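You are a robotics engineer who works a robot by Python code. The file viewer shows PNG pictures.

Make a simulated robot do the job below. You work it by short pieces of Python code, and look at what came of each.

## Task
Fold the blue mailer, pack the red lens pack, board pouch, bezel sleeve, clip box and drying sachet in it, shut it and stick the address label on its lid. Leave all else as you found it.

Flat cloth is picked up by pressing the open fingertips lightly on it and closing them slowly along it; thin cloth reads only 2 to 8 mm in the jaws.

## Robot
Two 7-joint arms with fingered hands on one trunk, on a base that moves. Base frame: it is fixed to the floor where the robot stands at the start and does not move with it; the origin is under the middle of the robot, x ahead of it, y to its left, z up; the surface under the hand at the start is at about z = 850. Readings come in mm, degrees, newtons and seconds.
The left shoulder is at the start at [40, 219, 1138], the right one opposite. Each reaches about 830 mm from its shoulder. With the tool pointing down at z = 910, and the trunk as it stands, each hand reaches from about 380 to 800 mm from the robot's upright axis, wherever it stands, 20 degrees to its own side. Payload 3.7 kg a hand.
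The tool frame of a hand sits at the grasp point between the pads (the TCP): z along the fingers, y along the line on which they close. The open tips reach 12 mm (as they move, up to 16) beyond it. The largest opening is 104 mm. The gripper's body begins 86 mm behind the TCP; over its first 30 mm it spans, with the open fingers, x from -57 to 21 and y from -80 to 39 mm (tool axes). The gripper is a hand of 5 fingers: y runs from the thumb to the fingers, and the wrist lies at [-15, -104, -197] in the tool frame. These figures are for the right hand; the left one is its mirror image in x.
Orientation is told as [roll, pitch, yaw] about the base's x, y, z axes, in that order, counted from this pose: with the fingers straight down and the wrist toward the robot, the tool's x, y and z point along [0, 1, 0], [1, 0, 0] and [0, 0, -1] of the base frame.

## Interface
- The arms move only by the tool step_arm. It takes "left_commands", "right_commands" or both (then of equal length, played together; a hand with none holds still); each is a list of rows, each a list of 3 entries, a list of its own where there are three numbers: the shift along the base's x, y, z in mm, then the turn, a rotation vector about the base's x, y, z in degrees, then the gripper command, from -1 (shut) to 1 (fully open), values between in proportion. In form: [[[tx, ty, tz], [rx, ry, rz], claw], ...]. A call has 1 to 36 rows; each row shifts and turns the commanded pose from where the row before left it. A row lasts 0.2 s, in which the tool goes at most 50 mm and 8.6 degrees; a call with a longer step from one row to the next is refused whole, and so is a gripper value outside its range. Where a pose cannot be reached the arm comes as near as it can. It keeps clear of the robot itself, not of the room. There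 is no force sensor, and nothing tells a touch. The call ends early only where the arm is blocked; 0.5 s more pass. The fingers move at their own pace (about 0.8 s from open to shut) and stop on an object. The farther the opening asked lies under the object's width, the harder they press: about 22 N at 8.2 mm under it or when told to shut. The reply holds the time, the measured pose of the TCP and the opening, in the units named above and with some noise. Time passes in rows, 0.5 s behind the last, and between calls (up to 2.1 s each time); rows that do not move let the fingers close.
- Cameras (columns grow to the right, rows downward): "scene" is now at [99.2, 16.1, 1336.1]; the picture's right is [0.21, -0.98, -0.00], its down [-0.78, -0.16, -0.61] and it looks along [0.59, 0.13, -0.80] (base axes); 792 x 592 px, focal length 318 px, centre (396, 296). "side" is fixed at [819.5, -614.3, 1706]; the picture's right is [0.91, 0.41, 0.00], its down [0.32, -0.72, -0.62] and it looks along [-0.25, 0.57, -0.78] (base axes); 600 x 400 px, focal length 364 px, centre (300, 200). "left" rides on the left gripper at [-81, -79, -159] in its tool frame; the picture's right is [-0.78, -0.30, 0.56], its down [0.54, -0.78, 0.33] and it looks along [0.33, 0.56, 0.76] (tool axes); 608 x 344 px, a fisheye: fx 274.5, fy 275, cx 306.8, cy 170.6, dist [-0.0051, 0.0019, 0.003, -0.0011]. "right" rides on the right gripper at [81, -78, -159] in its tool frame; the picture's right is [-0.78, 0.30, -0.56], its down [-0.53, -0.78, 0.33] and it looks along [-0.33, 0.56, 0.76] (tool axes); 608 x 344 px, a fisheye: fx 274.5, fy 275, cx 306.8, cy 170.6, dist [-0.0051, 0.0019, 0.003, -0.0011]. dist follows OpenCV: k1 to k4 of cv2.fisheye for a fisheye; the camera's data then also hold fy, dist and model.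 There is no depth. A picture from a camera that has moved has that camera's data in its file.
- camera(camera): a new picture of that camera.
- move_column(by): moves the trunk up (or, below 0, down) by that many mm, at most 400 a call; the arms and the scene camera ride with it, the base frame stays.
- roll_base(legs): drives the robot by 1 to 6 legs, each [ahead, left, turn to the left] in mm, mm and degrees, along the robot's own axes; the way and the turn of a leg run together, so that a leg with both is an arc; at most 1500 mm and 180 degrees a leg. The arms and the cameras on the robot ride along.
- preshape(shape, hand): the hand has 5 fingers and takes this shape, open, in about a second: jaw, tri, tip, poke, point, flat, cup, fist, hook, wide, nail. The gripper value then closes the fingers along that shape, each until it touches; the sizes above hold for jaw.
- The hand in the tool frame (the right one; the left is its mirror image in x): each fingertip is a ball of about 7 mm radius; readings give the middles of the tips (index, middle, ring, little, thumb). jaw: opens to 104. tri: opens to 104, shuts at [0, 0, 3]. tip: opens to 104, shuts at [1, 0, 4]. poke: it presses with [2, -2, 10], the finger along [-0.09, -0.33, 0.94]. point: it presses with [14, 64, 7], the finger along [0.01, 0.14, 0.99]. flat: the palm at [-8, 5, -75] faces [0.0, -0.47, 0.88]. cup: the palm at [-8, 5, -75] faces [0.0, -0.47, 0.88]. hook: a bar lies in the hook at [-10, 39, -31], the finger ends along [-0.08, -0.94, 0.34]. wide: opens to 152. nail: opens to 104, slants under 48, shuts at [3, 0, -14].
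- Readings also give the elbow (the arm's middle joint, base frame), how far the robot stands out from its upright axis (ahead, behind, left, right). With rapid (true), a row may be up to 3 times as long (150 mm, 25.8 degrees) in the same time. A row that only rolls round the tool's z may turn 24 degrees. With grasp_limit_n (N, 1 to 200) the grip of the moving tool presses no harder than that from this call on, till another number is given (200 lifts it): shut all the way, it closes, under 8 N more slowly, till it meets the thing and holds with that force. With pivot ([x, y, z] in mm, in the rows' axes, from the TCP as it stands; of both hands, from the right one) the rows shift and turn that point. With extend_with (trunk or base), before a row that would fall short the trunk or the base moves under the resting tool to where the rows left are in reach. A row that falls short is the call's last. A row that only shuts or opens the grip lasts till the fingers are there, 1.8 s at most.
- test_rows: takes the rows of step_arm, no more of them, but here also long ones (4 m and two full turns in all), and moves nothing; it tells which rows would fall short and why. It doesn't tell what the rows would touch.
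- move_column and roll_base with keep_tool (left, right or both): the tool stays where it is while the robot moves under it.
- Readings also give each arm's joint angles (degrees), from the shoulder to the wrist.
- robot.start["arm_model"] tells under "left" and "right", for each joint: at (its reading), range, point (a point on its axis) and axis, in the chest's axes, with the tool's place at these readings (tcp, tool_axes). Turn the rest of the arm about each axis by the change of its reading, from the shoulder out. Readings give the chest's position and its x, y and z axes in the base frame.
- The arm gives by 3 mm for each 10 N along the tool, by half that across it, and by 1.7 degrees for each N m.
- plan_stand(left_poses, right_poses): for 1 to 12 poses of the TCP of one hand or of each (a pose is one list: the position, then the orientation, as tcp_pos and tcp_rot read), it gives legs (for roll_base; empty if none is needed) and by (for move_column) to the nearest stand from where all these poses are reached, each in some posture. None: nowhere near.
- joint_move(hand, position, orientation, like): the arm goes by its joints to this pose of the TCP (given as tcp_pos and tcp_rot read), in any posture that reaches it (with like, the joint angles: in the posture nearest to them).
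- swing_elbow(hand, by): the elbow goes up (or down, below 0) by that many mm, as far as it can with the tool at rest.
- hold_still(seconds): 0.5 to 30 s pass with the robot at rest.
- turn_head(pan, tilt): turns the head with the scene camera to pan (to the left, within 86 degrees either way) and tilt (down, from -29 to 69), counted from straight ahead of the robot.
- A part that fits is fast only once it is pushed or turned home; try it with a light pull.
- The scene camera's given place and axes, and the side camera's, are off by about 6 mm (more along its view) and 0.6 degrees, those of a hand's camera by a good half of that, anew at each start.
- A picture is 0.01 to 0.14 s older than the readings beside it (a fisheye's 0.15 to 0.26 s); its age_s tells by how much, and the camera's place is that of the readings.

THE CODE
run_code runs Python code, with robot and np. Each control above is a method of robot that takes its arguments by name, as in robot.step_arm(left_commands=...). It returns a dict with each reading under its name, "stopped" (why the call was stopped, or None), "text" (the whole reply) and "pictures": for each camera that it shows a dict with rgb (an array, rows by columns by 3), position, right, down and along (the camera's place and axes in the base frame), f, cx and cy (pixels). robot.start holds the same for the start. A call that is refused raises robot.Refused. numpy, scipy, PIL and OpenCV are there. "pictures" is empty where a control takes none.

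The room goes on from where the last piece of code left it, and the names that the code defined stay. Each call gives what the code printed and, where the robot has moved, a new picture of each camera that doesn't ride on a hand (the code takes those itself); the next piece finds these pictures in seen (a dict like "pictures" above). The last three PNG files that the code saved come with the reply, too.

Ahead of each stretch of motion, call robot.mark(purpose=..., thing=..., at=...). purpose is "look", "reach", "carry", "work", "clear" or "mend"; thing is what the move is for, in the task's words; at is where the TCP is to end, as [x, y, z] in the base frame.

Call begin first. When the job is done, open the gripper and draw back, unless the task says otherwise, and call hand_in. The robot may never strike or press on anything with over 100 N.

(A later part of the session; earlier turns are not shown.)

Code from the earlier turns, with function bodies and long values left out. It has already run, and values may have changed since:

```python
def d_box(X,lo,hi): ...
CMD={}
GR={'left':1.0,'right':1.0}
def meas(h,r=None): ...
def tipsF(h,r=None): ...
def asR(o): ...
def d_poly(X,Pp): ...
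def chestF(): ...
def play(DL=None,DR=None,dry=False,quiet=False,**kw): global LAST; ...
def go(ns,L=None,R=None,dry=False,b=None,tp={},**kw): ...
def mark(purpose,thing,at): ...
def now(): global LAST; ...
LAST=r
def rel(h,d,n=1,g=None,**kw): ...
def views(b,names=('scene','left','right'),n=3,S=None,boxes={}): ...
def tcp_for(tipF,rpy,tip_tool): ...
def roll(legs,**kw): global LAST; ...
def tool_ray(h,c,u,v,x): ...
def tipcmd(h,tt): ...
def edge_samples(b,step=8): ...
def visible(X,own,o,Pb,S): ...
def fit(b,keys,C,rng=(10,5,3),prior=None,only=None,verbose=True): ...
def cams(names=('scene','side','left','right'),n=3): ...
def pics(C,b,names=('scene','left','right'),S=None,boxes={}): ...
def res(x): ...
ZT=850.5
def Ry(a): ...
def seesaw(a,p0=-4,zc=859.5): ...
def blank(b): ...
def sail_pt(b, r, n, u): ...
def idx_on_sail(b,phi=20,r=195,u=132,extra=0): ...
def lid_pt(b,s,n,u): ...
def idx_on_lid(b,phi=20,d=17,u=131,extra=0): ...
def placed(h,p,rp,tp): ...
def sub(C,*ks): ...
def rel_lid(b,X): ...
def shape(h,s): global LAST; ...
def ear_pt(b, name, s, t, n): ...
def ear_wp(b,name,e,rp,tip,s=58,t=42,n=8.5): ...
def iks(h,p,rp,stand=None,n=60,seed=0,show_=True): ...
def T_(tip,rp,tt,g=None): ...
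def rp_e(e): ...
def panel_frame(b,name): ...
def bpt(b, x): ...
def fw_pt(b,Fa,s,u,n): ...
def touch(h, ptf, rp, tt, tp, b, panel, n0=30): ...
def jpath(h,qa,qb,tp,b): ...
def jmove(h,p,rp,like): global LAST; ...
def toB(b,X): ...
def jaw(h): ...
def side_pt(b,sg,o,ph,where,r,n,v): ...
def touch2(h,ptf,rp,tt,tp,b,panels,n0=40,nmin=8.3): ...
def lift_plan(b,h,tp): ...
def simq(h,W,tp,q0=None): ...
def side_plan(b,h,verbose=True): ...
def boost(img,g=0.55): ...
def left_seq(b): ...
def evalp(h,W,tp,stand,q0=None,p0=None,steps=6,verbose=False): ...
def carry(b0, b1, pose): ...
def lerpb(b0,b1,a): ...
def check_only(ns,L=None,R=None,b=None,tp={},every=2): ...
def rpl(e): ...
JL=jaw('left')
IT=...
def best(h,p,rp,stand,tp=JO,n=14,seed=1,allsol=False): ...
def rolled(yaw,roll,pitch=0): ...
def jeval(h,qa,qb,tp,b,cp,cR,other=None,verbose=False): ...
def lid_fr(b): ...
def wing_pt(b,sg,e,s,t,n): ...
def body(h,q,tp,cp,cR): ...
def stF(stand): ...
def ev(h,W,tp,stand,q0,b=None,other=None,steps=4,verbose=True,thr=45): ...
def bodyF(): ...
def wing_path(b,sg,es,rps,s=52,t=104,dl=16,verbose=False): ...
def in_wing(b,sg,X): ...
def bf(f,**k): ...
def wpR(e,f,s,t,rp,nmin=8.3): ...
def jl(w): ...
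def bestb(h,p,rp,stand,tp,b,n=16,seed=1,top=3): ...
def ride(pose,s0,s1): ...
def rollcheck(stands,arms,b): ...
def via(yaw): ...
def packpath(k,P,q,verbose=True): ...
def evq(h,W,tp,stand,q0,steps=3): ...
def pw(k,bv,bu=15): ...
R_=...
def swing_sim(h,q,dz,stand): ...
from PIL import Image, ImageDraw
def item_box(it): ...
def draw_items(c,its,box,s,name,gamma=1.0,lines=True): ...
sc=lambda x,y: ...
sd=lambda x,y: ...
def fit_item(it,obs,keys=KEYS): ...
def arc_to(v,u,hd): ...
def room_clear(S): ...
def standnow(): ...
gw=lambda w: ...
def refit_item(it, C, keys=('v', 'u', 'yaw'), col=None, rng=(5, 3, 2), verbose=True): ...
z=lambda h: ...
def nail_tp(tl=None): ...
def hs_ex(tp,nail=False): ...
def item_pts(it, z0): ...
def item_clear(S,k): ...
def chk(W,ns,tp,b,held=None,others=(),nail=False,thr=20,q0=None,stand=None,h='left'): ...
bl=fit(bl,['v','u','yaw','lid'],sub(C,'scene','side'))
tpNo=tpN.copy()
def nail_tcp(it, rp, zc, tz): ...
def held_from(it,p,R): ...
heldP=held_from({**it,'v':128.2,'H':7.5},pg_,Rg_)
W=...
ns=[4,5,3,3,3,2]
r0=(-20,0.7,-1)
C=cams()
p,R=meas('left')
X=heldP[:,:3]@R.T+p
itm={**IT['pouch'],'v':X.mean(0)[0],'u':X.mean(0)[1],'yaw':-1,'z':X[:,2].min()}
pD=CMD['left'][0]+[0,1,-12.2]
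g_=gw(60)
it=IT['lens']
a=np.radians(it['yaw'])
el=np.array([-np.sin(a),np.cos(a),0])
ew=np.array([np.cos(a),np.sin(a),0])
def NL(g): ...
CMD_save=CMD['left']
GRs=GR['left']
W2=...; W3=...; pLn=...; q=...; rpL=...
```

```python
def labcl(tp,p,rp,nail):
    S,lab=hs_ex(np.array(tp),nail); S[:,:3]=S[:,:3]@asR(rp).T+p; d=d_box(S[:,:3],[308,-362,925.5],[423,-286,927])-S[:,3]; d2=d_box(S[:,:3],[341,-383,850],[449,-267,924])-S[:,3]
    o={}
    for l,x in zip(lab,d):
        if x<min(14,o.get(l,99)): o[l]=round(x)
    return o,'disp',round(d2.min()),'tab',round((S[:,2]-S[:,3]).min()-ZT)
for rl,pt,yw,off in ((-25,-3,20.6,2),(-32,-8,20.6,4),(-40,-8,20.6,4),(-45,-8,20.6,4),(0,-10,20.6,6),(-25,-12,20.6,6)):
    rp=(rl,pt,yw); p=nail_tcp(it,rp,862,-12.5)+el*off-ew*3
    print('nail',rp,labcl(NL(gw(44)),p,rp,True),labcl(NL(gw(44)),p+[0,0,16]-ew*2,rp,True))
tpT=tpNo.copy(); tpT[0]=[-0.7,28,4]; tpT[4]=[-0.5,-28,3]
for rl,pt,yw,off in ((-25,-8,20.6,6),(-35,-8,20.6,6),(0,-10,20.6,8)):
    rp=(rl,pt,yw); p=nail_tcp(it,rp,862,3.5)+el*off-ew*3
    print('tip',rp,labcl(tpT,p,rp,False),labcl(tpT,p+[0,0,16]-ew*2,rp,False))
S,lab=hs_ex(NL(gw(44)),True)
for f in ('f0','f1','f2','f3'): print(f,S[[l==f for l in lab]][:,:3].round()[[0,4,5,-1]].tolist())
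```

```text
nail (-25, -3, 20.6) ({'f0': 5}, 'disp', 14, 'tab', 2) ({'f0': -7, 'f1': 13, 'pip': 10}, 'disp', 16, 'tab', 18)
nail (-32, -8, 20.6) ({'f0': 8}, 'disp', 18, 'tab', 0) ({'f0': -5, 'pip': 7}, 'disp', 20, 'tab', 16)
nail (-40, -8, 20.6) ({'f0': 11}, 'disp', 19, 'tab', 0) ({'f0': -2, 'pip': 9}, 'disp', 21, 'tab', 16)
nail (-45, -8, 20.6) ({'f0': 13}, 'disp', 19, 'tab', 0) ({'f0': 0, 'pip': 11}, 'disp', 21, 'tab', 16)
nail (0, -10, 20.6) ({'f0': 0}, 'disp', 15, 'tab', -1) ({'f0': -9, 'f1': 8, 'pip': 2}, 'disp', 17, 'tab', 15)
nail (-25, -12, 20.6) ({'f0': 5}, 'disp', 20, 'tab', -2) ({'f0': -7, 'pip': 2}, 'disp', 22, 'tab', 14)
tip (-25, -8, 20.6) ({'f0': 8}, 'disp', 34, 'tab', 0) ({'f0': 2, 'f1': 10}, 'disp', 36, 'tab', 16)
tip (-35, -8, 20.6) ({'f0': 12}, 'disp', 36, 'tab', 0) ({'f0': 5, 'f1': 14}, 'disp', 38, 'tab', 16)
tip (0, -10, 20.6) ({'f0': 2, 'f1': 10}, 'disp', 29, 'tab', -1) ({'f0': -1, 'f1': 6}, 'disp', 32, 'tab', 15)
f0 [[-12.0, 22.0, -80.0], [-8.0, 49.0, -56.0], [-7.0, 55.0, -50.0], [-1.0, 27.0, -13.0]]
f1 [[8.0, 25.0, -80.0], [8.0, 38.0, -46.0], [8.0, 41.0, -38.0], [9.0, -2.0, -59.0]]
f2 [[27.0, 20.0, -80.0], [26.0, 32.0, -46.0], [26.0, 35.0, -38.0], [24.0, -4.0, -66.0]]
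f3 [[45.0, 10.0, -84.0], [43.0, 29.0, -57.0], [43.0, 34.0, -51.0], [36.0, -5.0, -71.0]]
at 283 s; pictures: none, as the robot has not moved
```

```python
rpL=(-30,-3,it['yaw']); pLn=nail_tcp(it,rpL,861.0,-12.5)+el*3-ew*2; print(pLn); gl=gw(46)
W2=[(pD+[0,1.5,4.5],r0,g_),(pD+[-2,6,42],(-18,0.5,-1),g_),(bpt(bl,[-34,-12,102]),(-16,0,-4),gw(55)),([119,-140,953],(-16,0,-5),gw(50)),([180,-235,915],(-23,-2,8),gl),(pLn+el*66-ew*2+[0,0,10],rpL,gl)]
W3=[(pLn+el*40+[0,0,3],rpL,gl),(pLn,rpL,gl)]
CMD['left']=(pD,asR(r0)); GR['left']=g_
q=chk(W2+W3,[2,2,2,4,3,4,2,2],NL,bl,None,('lens',),nail=True,thr=25)
heldL=held_from(it,pLn+ew*2,asR(rpL)); rl0=(-30,-3,0)
W4=[(pLn-ew*14+el*6+[0,0,7],rpL,-1),(pLn-ew*45+el*40+[0,0,35],(-30,-3,17),-1),([165,-230,940],(-30,-3,5),-1),([119,-140,955],(-30,-3,-3),-1),(bpt(bl,[-30,-45,100]),rl0,-1),(bpt(bl,[0,-21,55]),rl0,-1),(bpt(bl,[0,-21,15]),rl0,-1)]
CMD['left']=(pLn,asR(rpL))
print('carry'); chk(W4,[2,3,4,3,3,3,3],NL(gw(33)),bl,heldL,(),nail=True,q0=q)
CMD['left']=CMD_save; GR['left']=GRs
```

```text
[ 272.21400154 -357.84921689  849.9056301 ]
  [185 -18 864] [-20   1  -1] q [  77  103 -116   94  121  -13   -6] elb [-140  108 1229] step [3 0] {'table': 8, 'base': (6, 'f0'), 'F': (11, 'f4'), 'B': (8, 'pip'), 'lid': (24, 'f0')}
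  [183 -13 901] [-18   1  -1] q [  67  107 -102   99  109  -16    6] elb [-156  111 1250] step [23  1] {'base': (23, 'f0'), 'F': (12, 'f4'), 'B': (11, 'pip'), 'lid': (16, 'pip')}
  [151 -28 954] [-16   0  -4] q [ 63 116 -92 111 100 -21  14] elb [-197  114 1280] step [35  2] {'F': (24, 'f4')}
  [ 119 -140  953] [-16   0  -5] q [ 65 112 -92 130  53 -30  66] elb [-176  113 1267] step [34  0] {'wR': (19, 'pip')}
  [ 180 -235  915] [-23  -2   8] q [  75   88 -105  125   22  -44  112] elb [ -64   76 1212] step [45  5] {'wR': (24, 'palm'), 'oR': (25, 'f3'), 'sR': (25, 'f3')}
  [ 247 -297  860] [-30  -3  21] q [  68   67 -105  109   10  -51  139] elb [  14    4 1168] step [31  4] {'table': 11, 'lens': (19, 'f0')}
  [ 258 -320  853] [-30  -3  21] q [  68   63 -104  105   11  -52  139] elb [  28  -18 1159] step [14  0] {'table': 4, 'label': 13, 'lens': (2, 'f0'), 'disp': 25}
  [ 272 -358  850] [-30  -3  21] q [  69   56 -104  100   14  -53  139] elb [  46  -50 1150] step [22  0] {'table': 1, 'disp': 11, 'label': 7, 'lens': (2, 'f0')}
carry
  [ 257 -357  857] [-30  -3  21] q [  69   57 -104  104   13  -56  139] elb [  43  -43 1153] step [10  0] {'table': 2, 'label': 11}
  [ 216 -336  885] [-30  -3  17] q [  71   66 -104  116   12  -57  137] elb [  21   -4 1171] step [21  1] {'table': 14, 'label': 16}
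  [ 165 -230  940] [-30  -3   5] q [  76   96 -106  128   21  -33  111] elb [-101   95 1223] step [37  3] {}
  [ 119 -140  955] [-30  -3  -3] q [ 54 115 -92 125  44  -6  81] elb [-180  110 1291] step [37  3] {}
  [155 -61 952] [-30  -3   0] q [ 29 116 -78 110  48  13  85] elb [-145   91 1331] step [33  1] {}
  [185 -37 906] [-30  -3   0] q [ 23 106 -76  97  45  18  87] elb [-112   91 1292] step [23  0] {'F': (19, 'f4')}
  [185 -37 866] [-30  -3   0] q [ 27 100 -82  93  50  19  79] elb [-101   93 1260] step [14  0] {'F': (11, 'f4'), 'table': 16, 'base': (14, 'item')}
at 283 s; pictures: none, as the robot has not moved
```

```python
gl=gw(49)
go([2],L=[(pD,r0,-1)])
W2=[(pD+[0,1.5,4.5],r0,g_),(pD+[-2,6,42],(-17,0.5,-1),g_),(bpt(bl,[-34,-12,102]),(-14,0,-4),gw(55)),([119,-140,953],(-15,0,-5),gw(50)),([180,-235,915],(-23,-2,8),gl),(pLn+el*66-ew*1+[0,0,10],rpL,gl)]
mark('clear','board pouch',W2[1][0])
go([2,2],L=W2[:2],grasp_limit_n=200)
mark('reach','red lens pack',pLn)
go([2,4,3,4],L=W2[2:])
print(LAST['left_fingertips'],tipsF('left')[[0,4]].round(1)); print([(round((t-[it['v'],it['u'],0])@ew,1),round((t-[it['v'],it['u'],0])@el,1)) for t in tipsF('left')[[0,4]]])
C=cams(); IT['pouch'].update(v=bl['v']+0.5,u=bl['u']-2.5,yaw=-1,z=860,H=7.5,W=48)
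draw_items(C['left'],[it],(100,0,560,344),3,'a.png'); draw_items(C['side'],[IT['pouch'],it],(270,110,420,280),6,'b.png')
```

```text
t=284.9 stopped=None
 left: F [185.2 -19.4 860.6] rpy [-19.8   0.7  -0.9] open 52.4 nail elb [-140.  107. 1232.] q [  76  103 -116   95  121  -12   -6]
 right: F [ -66.1 -771.6 1250.3] rpy [  0.2 -55.   33.7] open 0.0 point elb [-529. -890. 1224.] q [ 58  88 -46 115  -8  34 106]
 robot F [-353. -377.] hd -26.0 chest z 1224.5
 left joints allow a turn about the tool's z of: [0.0, 0.0]
 dev {'left': [-0.1, -0.2, 1.3], 'right': [-1.1, 1.4, -1.0]}
t=286.3 stopped=None
 left: F [183.2 -14.1 902.4] rpy [-16.9   0.5  -0.8] open 58.7 nail elb [-154.  106. 1253.] q [  65  108 -100  100  104  -16   11]
 right: F [ -65.9 -771.5 1250.3] rpy [  0.2 -55.   33.7] open 0.0 point elb [-529. -890. 1224.] q [ 58  88 -46 115  -8  34 106]
 robot F [-353. -377.] hd -26.0 chest z 1224.5
 left joints allow a turn about the tool's z of: [0.0, 0.0]
 dev {'left': [-0.1, -0.9, 1.1], 'right': [-0.9, 1.4, -1.0]}
t=290.0 stopped=None
 left: F [ 248.9 -298.8  858.8] rpy [-30.2  -3.1  20.6] open 48.4 nail elb [  19.   -1. 1173.] q [  71   67 -109  109    9  -51  141]
 right: F [ -64.7 -773.  1250.5] rpy [  0.2 -55.   33.7] open 0.0 point elb [-529. -888. 1224.] q [ 58  89 -46 115  -8  34 106]
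 robot F [-353. -377.] hd -26.0 chest z 1222.9
 left joints allow a turn about the tool's z of: [50.0, -100.0]
 dev {'left': [0.8, -2.3, -1.1], 'right': [0.3, -0.0, -0.8]}
[[-0.9, 31.0, -13.0], [8.8, -4.7, -47.4], [25.4, -6.9, -55.7], [36.3, -8.7, -61.5], [-1.6, -32.1, -14.1]] [[ 275.2 -282.7  872.1]
 [ 216.2 -304.9  870. ]]
[(np.float64(28.1), np.float64(66.6)), (np.float64(-34.9), np.float64(66.5))]
at 290 s; pictures: scene, side, a.png, b.png
```

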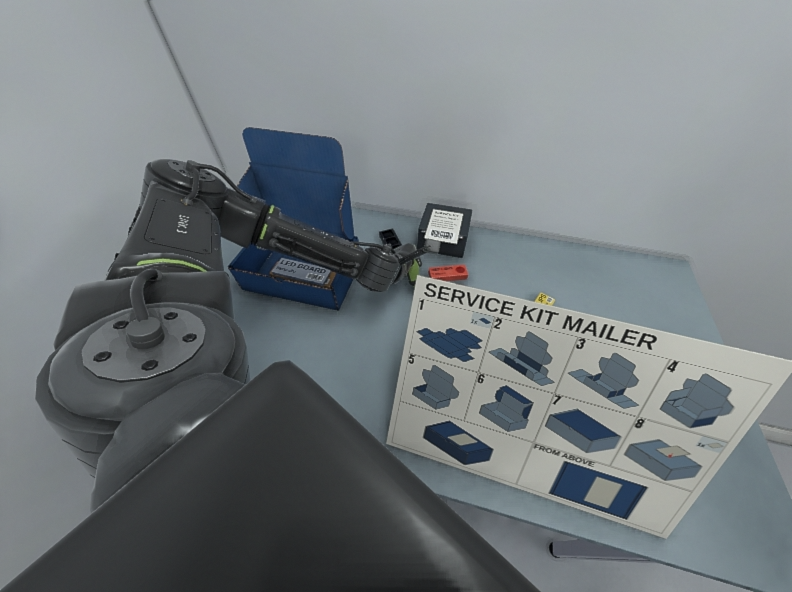

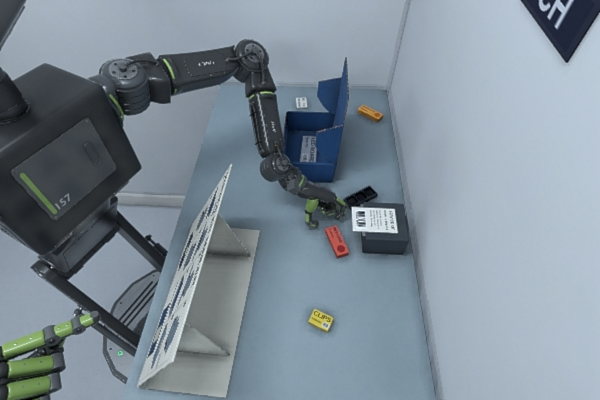

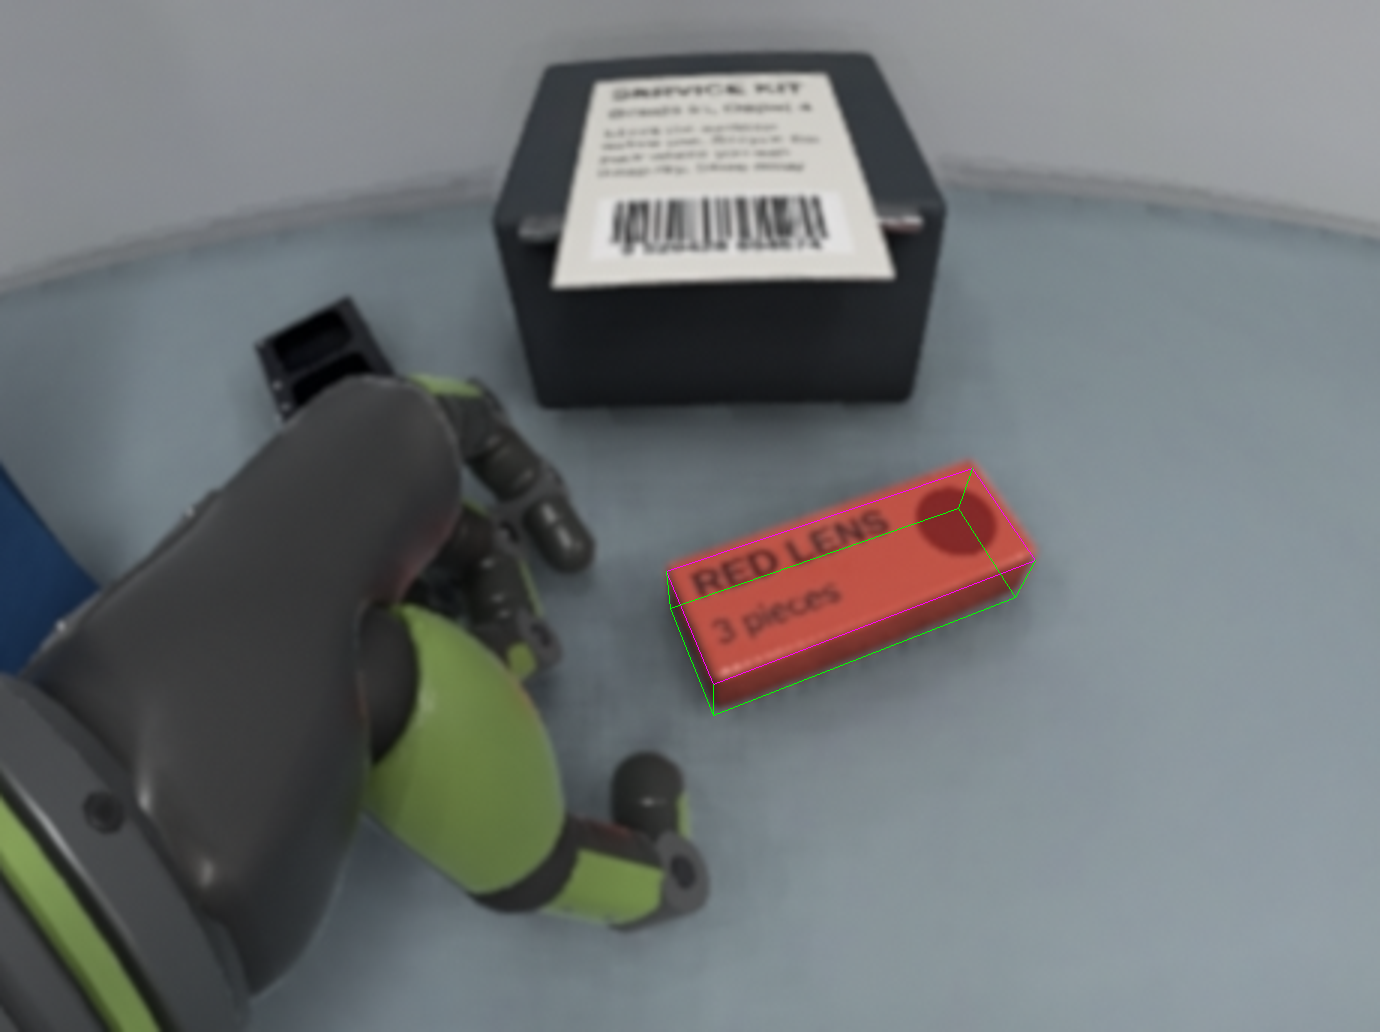

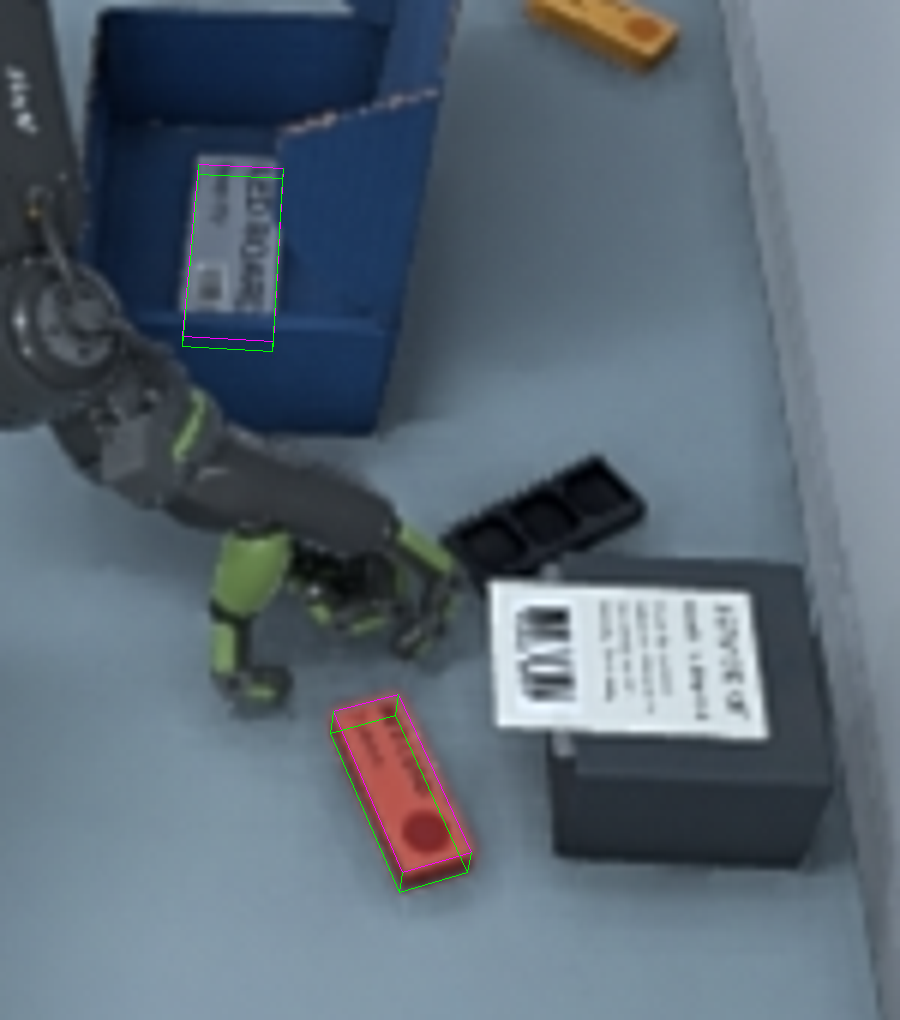

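```python
import inspect
C=cams(('scene','side','left'))
Image.fromarray(C['left']['rgb']).resize((1216,688)).save('a.png')
Image.fromarray(C['scene']['rgb']).resize((1584,1184)).save('b.png')
Image.fromarray(C['side']['rgb']).resize((1500,1000)).save('c.png')
```

```text
at 290 s; pictures: a.png, b.png, c.png
```

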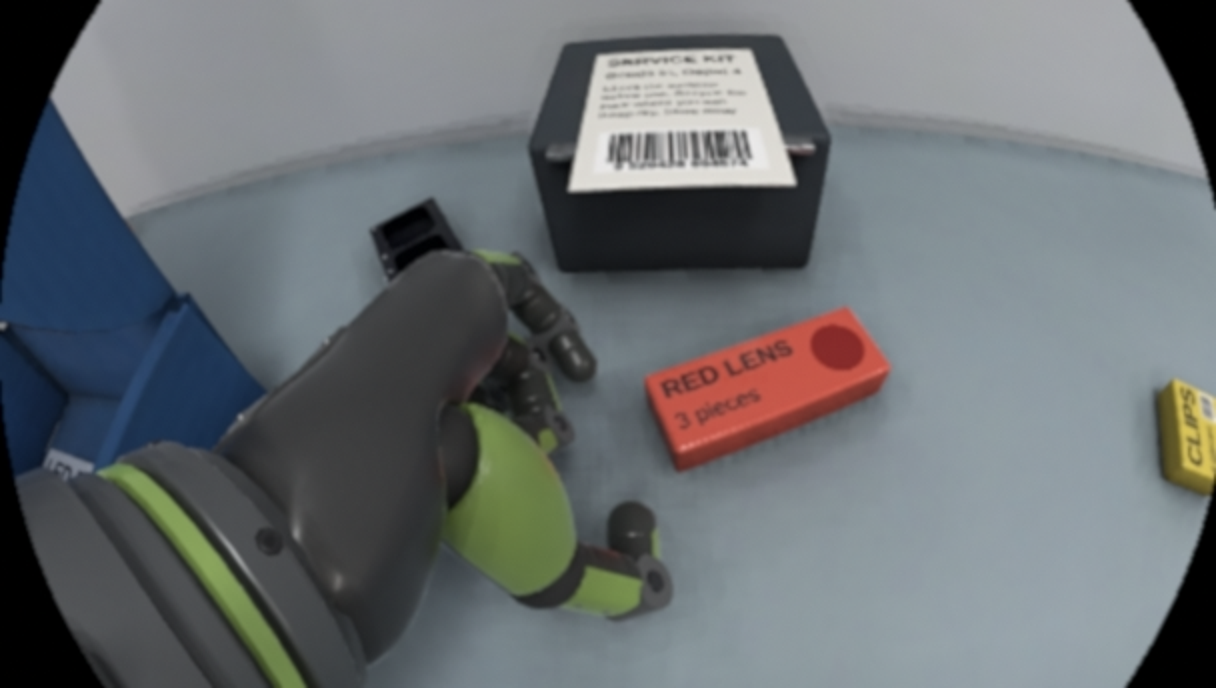

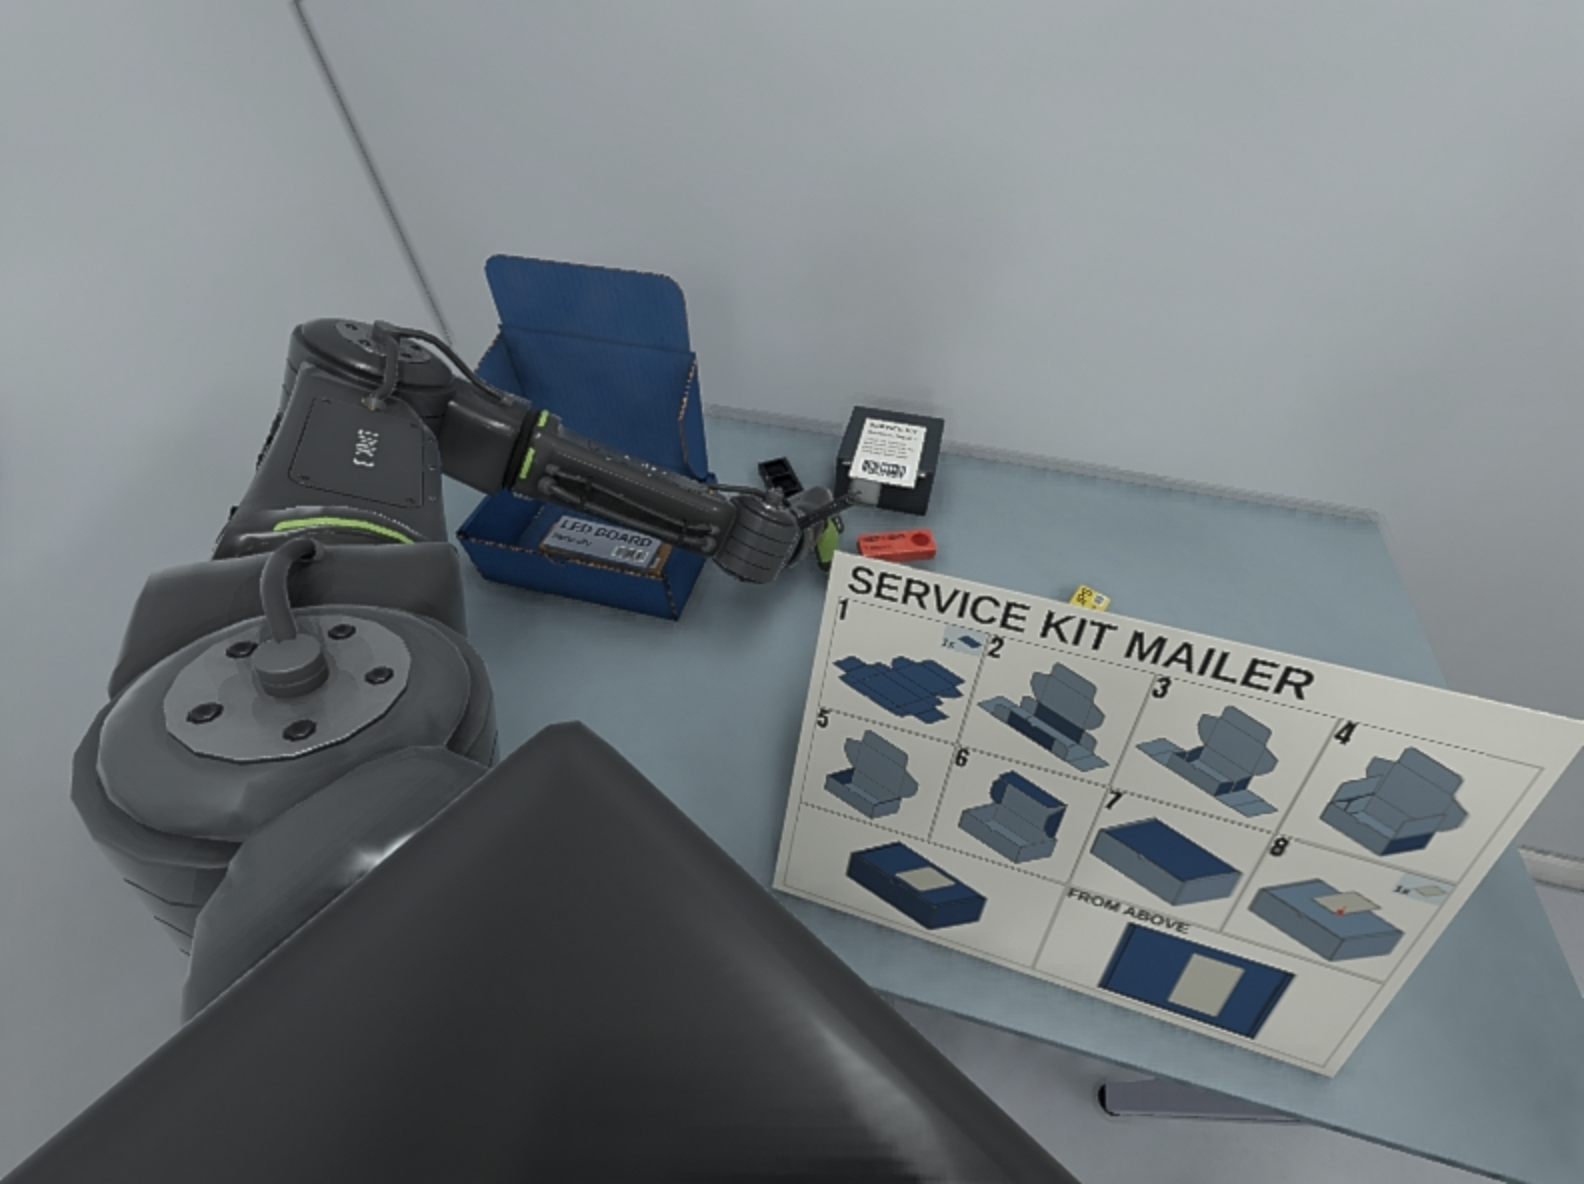

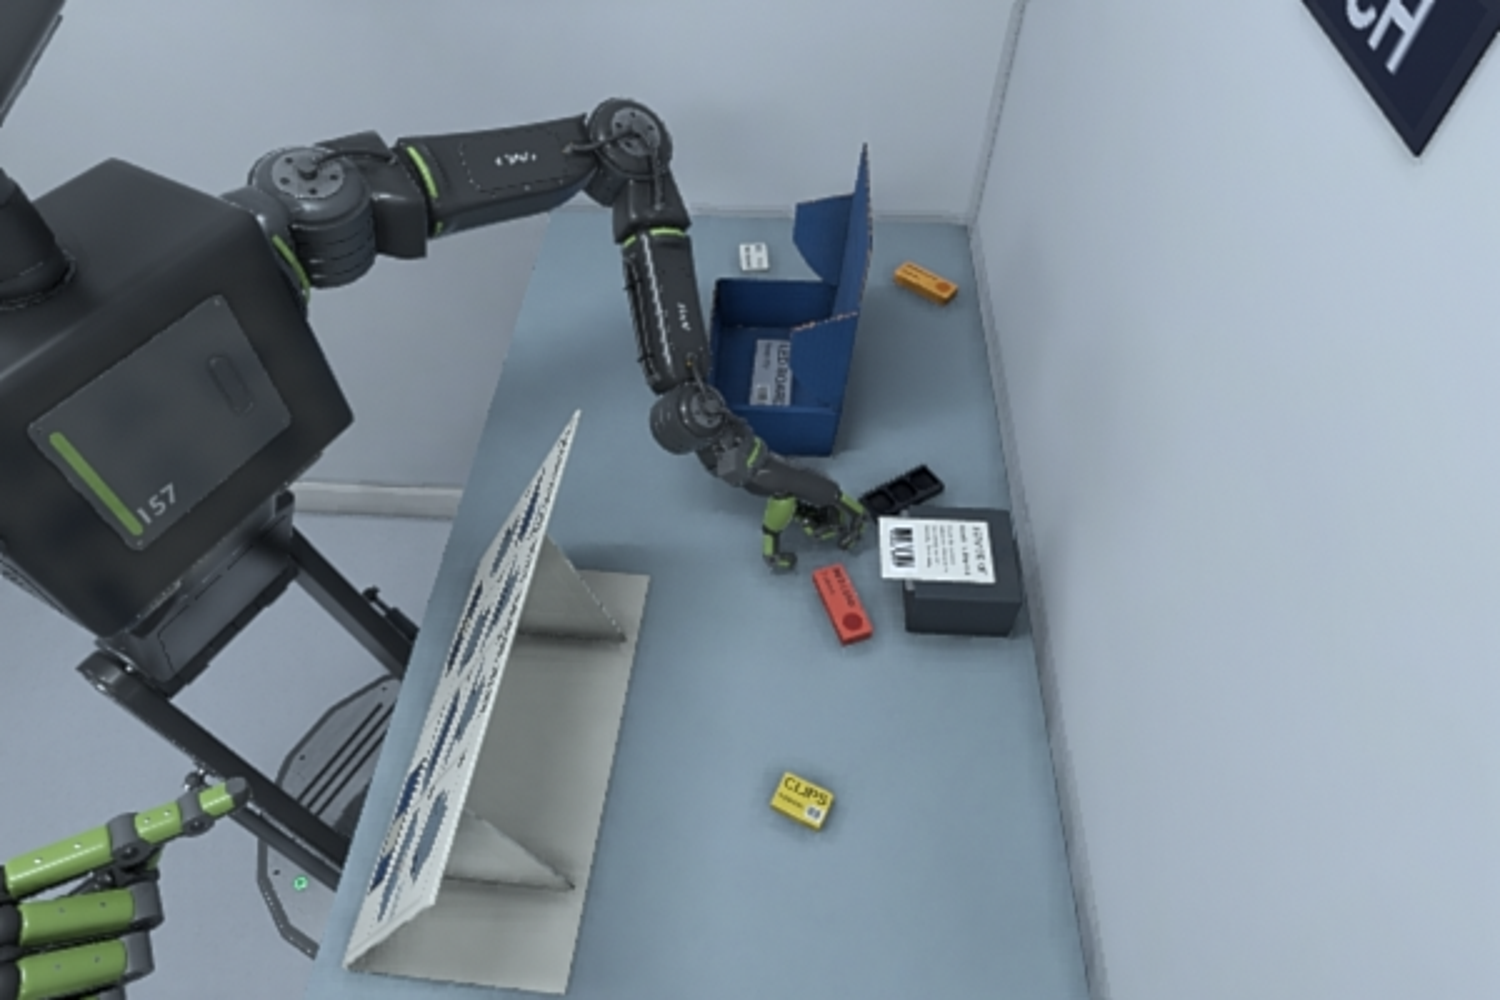

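```python
dev=np.array([0.8,-2.3,-1.1]); pL2=pLn-dev*[1,1,0]+ew*0.8+[0,0,1.5]
W3=[(pL2+el*40+[0,0,3],rpL,gw(46)),(pL2,rpL,gw(46))]
q3=chk(W3,[2,3],NL,bl,others=[it],nail=True)
R_=asR(rpL); print('tips',(pL2+dev+NL(gw(46))[[0,4]]@R_.T-[it['v'],it['u'],0])@np.c_[ew,el,[0,0,1]])
print('tips shut',(pL2+dev+NL(gw(31))[[0,4]]@R_.T-[it['v'],it['u'],0])@np.c_[ew,el,[0,0,1]])
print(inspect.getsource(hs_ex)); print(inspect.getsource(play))
```

```text
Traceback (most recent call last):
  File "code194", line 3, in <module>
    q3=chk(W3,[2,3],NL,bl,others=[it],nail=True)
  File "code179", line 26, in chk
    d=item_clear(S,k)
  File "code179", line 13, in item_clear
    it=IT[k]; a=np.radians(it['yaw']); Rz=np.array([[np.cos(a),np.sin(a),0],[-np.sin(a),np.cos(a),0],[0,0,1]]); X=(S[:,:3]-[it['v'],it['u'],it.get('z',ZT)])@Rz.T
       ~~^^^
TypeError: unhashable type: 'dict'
at 290 s; pictures: none, as the robot has not moved
```

```python
q3=chk(W3,[2,3],NL,bl,others=['lens'],nail=True)
R_=asR(rpL); print('tips',(pL2+dev+NL(gw(46))[[0,4]]@R_.T-[it['v'],it['u'],0])@np.c_[ew,el,[0,0,1]])
print('tips shut',(pL2+dev+NL(gw(31))[[0,4]]@R_.T-[it['v'],it['u'],0])@np.c_[ew,el,[0,0,1]])
```

```text
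[ 258 -318  854] [-30  -3  21] q [  71   63 -108  106   11  -52  141] elb [  31  -17 1166] step [12  0] {'table': 5, 'label': 12, 'lens': (3, 'f0')}
  [ 272 -355  851] [-30  -3  21] q [  72   56 -108  100   14  -53  141] elb [  50  -50 1158] step [14  0] {'table': 2, 'label': 6, 'lens': (3, 'f0'), 'disp': 11}
tips [[ 26.53747877   2.78673079 862.6840341 ]
 [-28.31533675   2.95993587 859.70918261]]
tips shut [[ 19.68342224   3.15203382 862.95841994]
 [-21.5275086    3.3252389  860.69850934]]
at 290 s; pictures: none, as the robot has not moved
```

```python
pL2=pL2-[0,0,0.8]
W3=[(pL2+el*40+[0,0,3],rpL,gw(46)),(pL2,rpL,gw(46))]
mark('reach','red lens pack',pL2)
go([2,3],L=W3)
print((tipsF('left')[[0,4]]-[it['v'],it['u'],0])@np.c_[ew,el,[0,0,1]])
C=cams(('side','left'))
Image.fromarray(C['left']['rgb']).resize((1216,688)).save('a.png')
draw_items(C['side'],[it],(270,180,420,290),8,'b.png',lines=False)
```

```text
t=291.6 stopped=None
 left: F [ 273.6 -356.   850.8] rpy [-30.2  -3.1  20.6] open 43.5 nail elb [  45.  -48. 1156.] q [  71   56 -106  100   13  -53  140]
 right: F [ -64.9 -773.  1250.7] rpy [  0.  -55.1  33.7] open 0.0 point elb [-529. -889. 1226.] q [ 58  89 -46 115  -8  34 106]
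 robot F [-353. -377.] hd -26.0 chest z 1222.9
 left joints allow a turn about the tool's z of: [50.0, -100.0]
 dev {'left': [1.4, -0.8, 0.2], 'right': [0.1, -0.0, -0.6]}
[[ 29.25023428   4.23039503 864.99183789]
 [-30.45878843   4.53673115 861.69354073]]
at 292 s; pictures: scene, side, a.png, b.png
```

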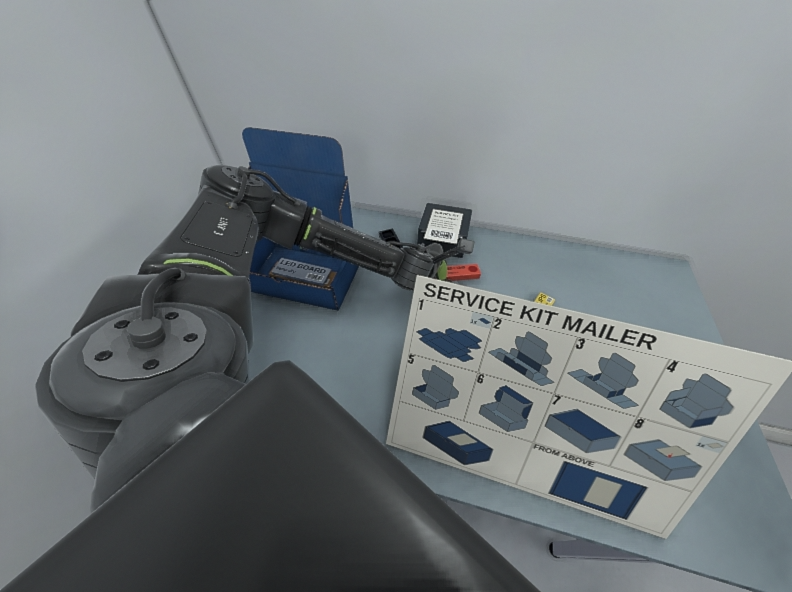

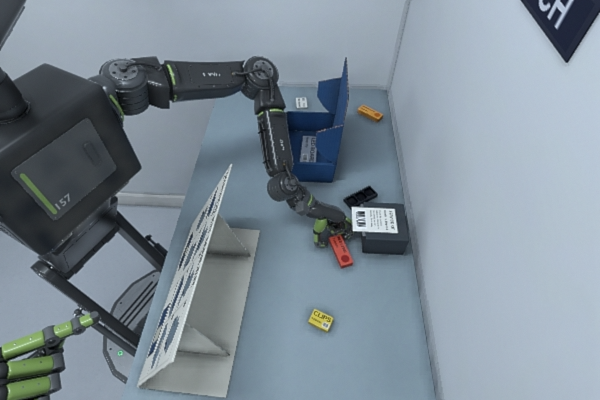

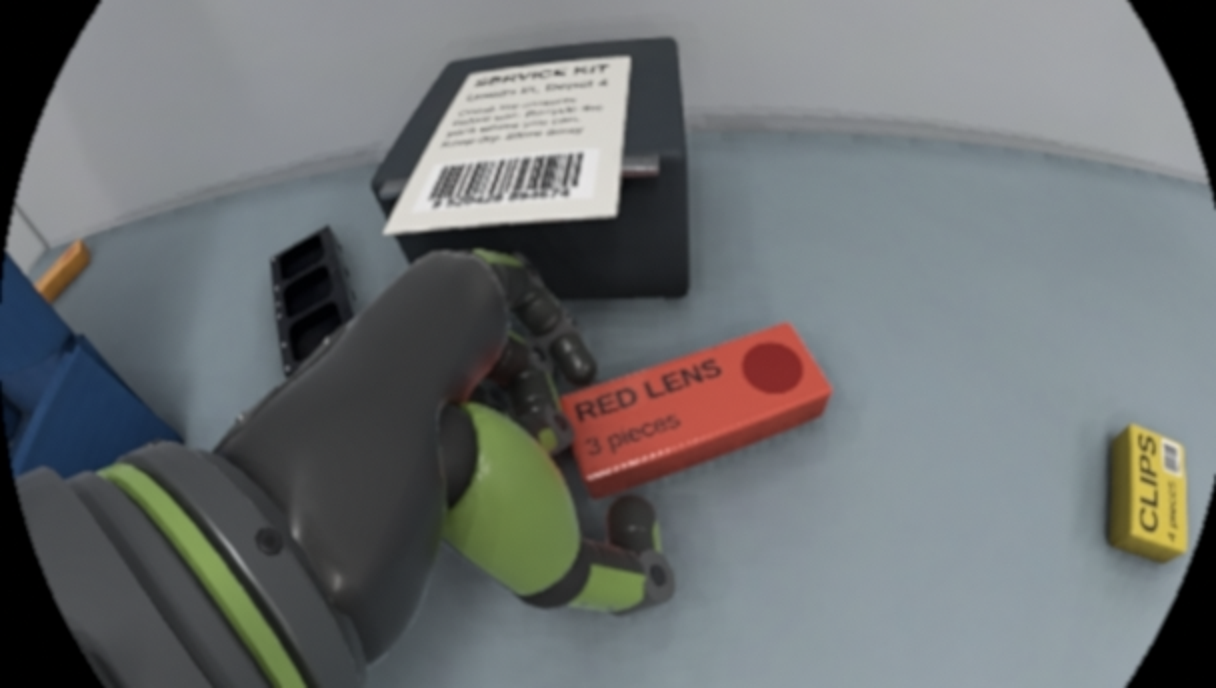

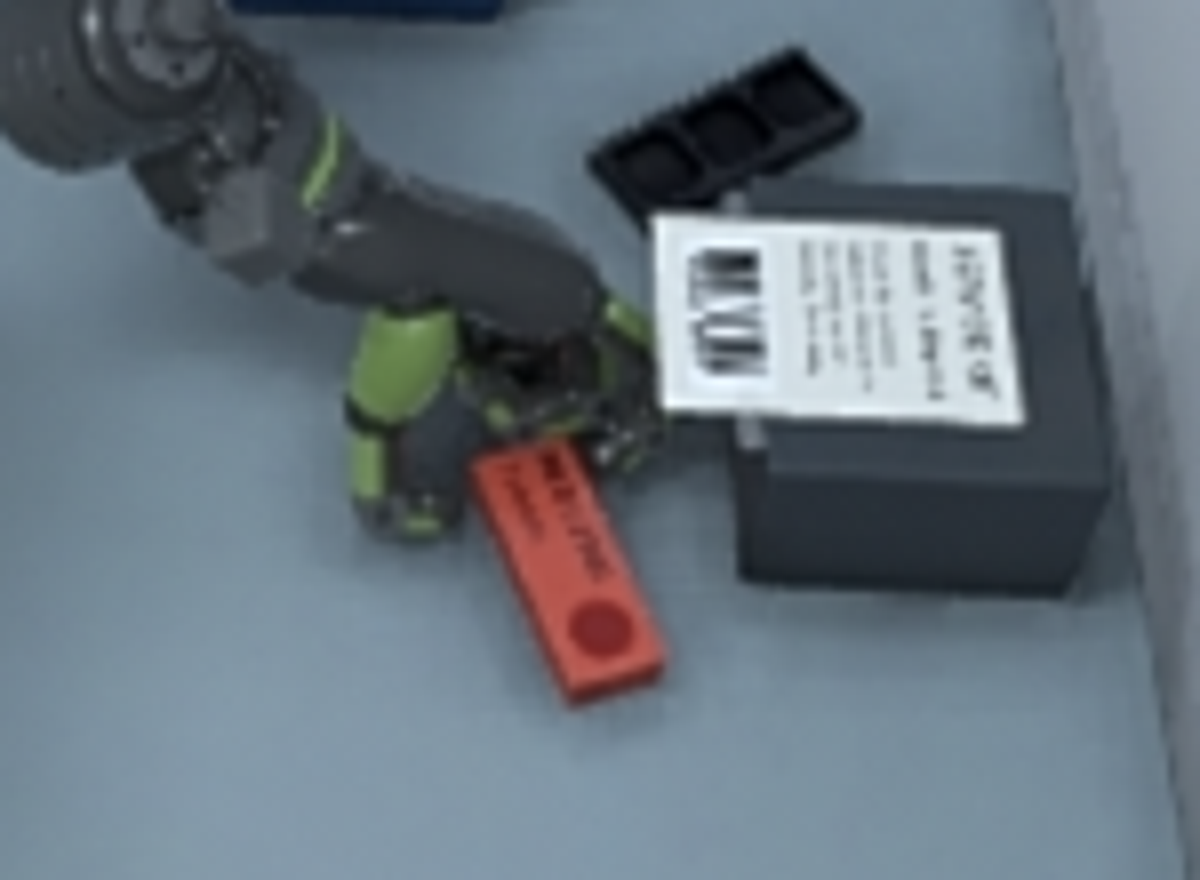

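```python
print(np.array(LAST['left_fingertips']))
print((tipsF('left')-[it['v'],it['u'],0])@np.c_[ew,el,[0,0,1]])
C=cams(('scene','side','left'))
```

```text
[[ -1.4  29.2 -13.8]
 [  8.8  -4.7 -47.4]
 [ 25.   -6.8 -55.5]
 [ 37.   -8.  -61.4]
 [ -1.1 -30.6 -13.9]]
[[ 29.25023428   4.23039503 864.99183789]
 [ -5.894519    29.94555629 887.03240952]
 [ -7.93033082  48.02115892 885.77222711]
 [ -9.07862768  61.36021178 884.77168567]
 [-30.45878843   4.53673115 861.69354073]]
at 292 s; pictures: none, as the robot has not moved
```

```python
it0=dict(it)
for d in (25,30,35):
    it2={**it0,'v':it0['v']-el[0]*d,'u':it0['u']-el[1]*d}
    it2=refit_item(it2,{k:C[k] for k in ('side','left')},rng=(6,4,2))
print(np.array([it2['v']-it0['v'],it2['u']-it0['u'],0])@np.c_[ew,el])
draw_items(C['side'],[it2],(290,200,390,280),10,'b.png')
draw_items(C['left'],[it2],(220,110,440,320),5,'a.png')
Image.fromarray(C['left']['rgb']).crop((220,110,440,320)).resize((1100,1050),Image.BICUBIC).save('c.png')
```

```text
{'v': 283.8, 'u': -378.8, 'yaw': 20.1, 'L': 88.1, 'W': 32.3, 'H': 17.9} [40, 31] 0.86
{'v': 285.7, 'u': -384.2, 'yaw': 19.9, 'L': 88.1, 'W': 32.3, 'H': 17.9} [40, 36] 0.52
{'v': 285.8, 'u': -384.4, 'yaw': 19.8, 'L': 88.1, 'W': 32.3, 'H': 17.9} [40, 43] 0.64
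[  2.2574751  -32.36361856]
at 292 s; pictures: b.png, a.png, c.png
```

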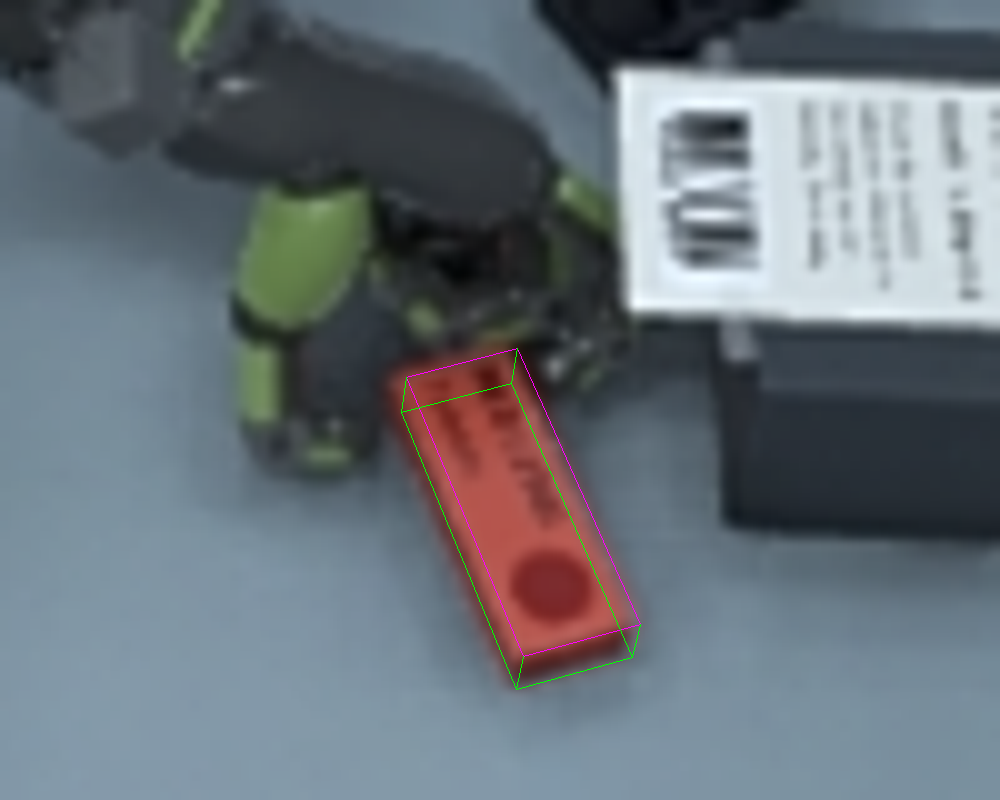

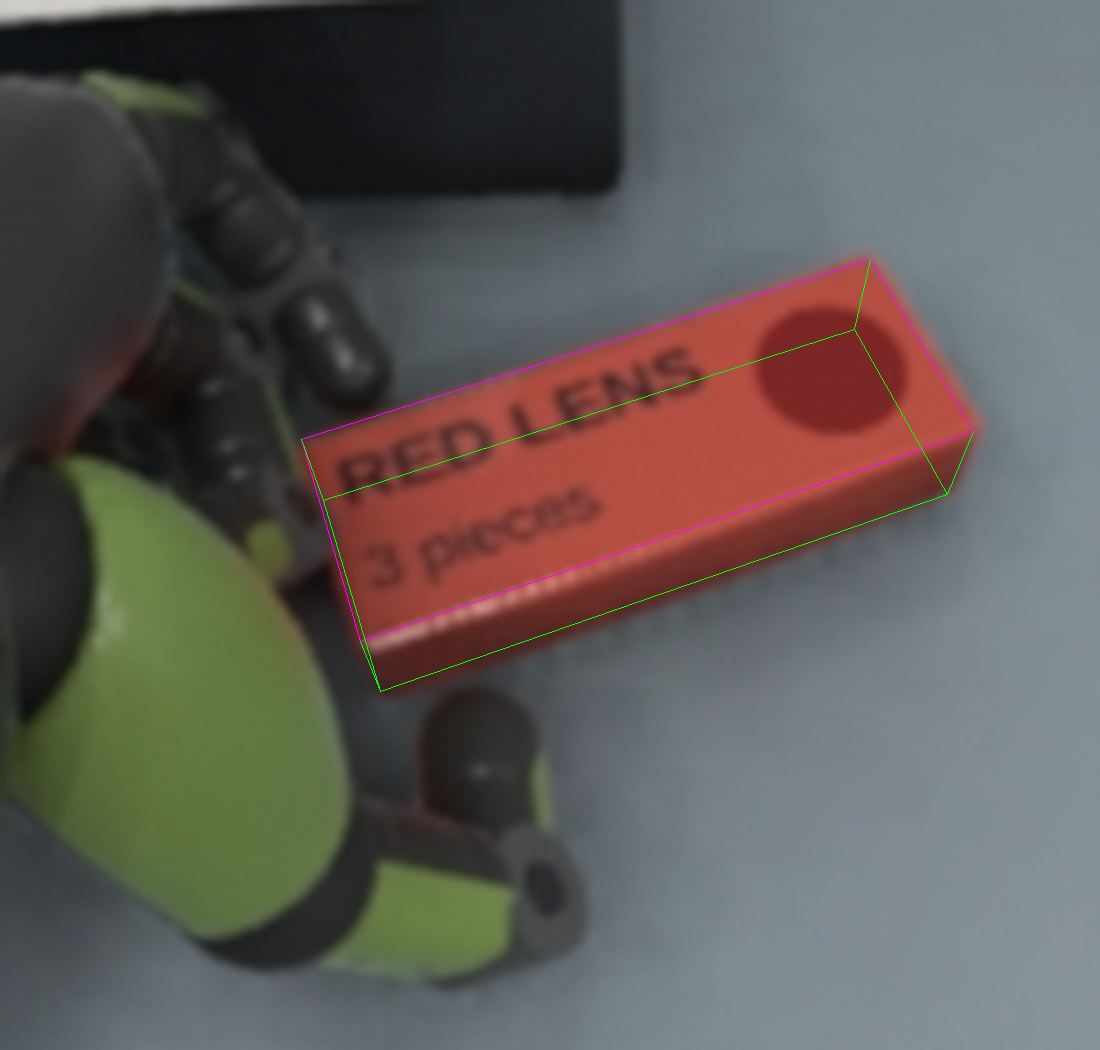

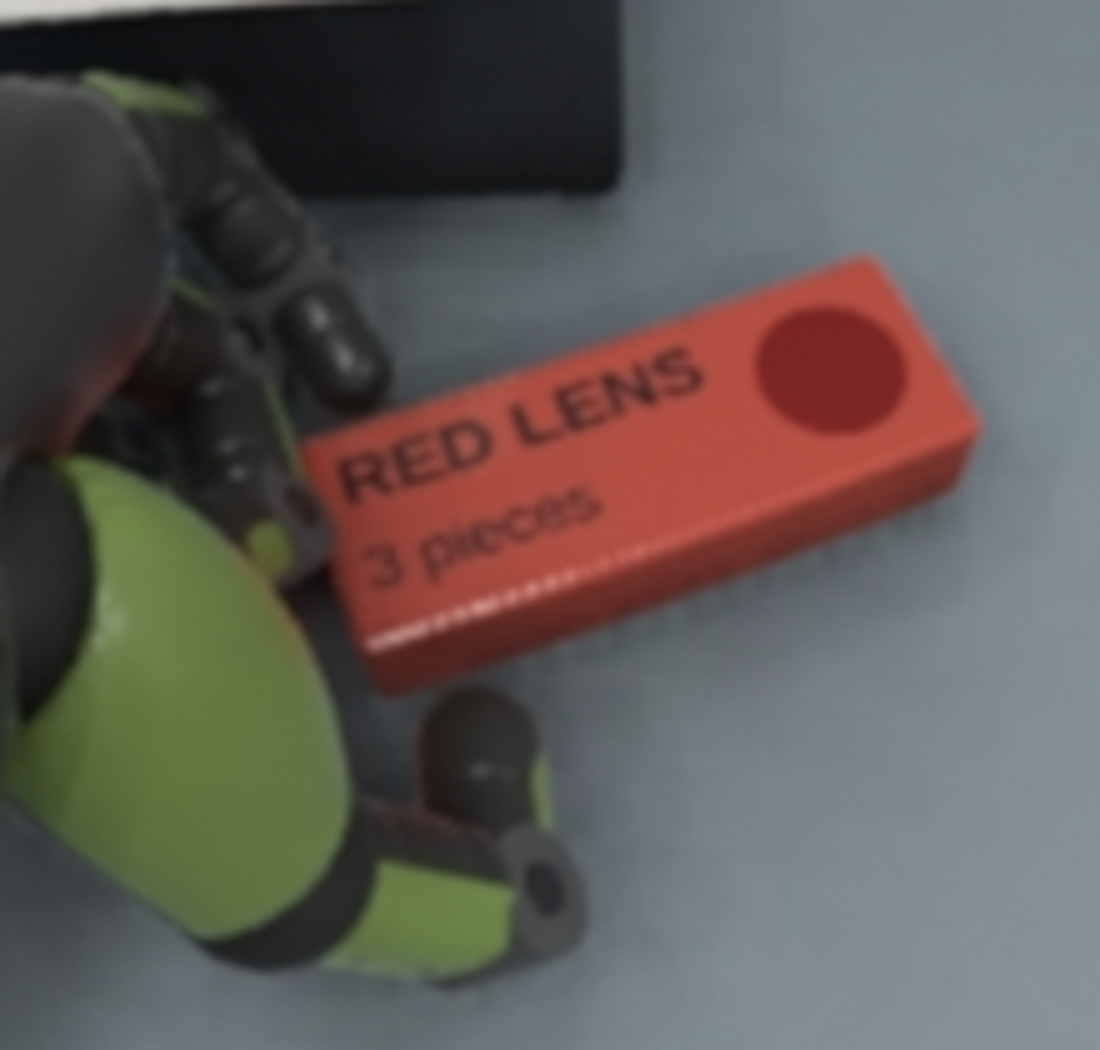

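```python
IT['lens']=dict(it2); it=IT['lens']
pG=CMD['left'][0]+ew*1.5+[0,0,-2.5]
mark('reach','red lens pack',pG)
go([1,2,4],L=[(pG,rpL,gw(44)),(pG,rpL,-1),(pG,rpL,-1)],grasp_limit_n=7.5)
print(np.array(LAST['left_fingertips'])[[0,4]])
print((tipsF('left')[[0,4]]-[it['v'],it['u'],0])@np.c_[ew,el,[0,0,1]])
C=cams(('side','left'))
draw_items(C['side'],[it],(290,200,390,280),10,'b.png')
draw_items(C['left'],[it],(220,110,440,320),5,'a.png')
```

```text
t=294.1 stopped=None
 left: F [ 274.7 -355.3  848.6] rpy [-30.2  -3.1  20.6] open 29.3 nail elb [  45.  -48. 1156.] q [  71   56 -106  100   13  -53  140]
 right: F [ -64.8 -773.  1250.6] rpy [  0.1 -55.1  33.7] open 0.0 point elb [-529. -888. 1224.] q [ 58  89 -46 115  -8  34 106]
 robot F [-353. -377.] hd -26.0 chest z 1222.9
 left joints allow a turn about the tool's z of: [50.0, -100.0]
 dev {'left': [1.1, -0.6, 0.5], 'right': [0.2, -0.1, -0.7]}
[[ -2.2  21.4 -14.1]
 [ -2.3 -23.4 -15.3]]
[[ 20.49846827  36.33762308 863.03075327]
 [-24.29480965  36.85238267 861.69386293]]
at 294 s; pictures: scene, side, b.png, a.png
```

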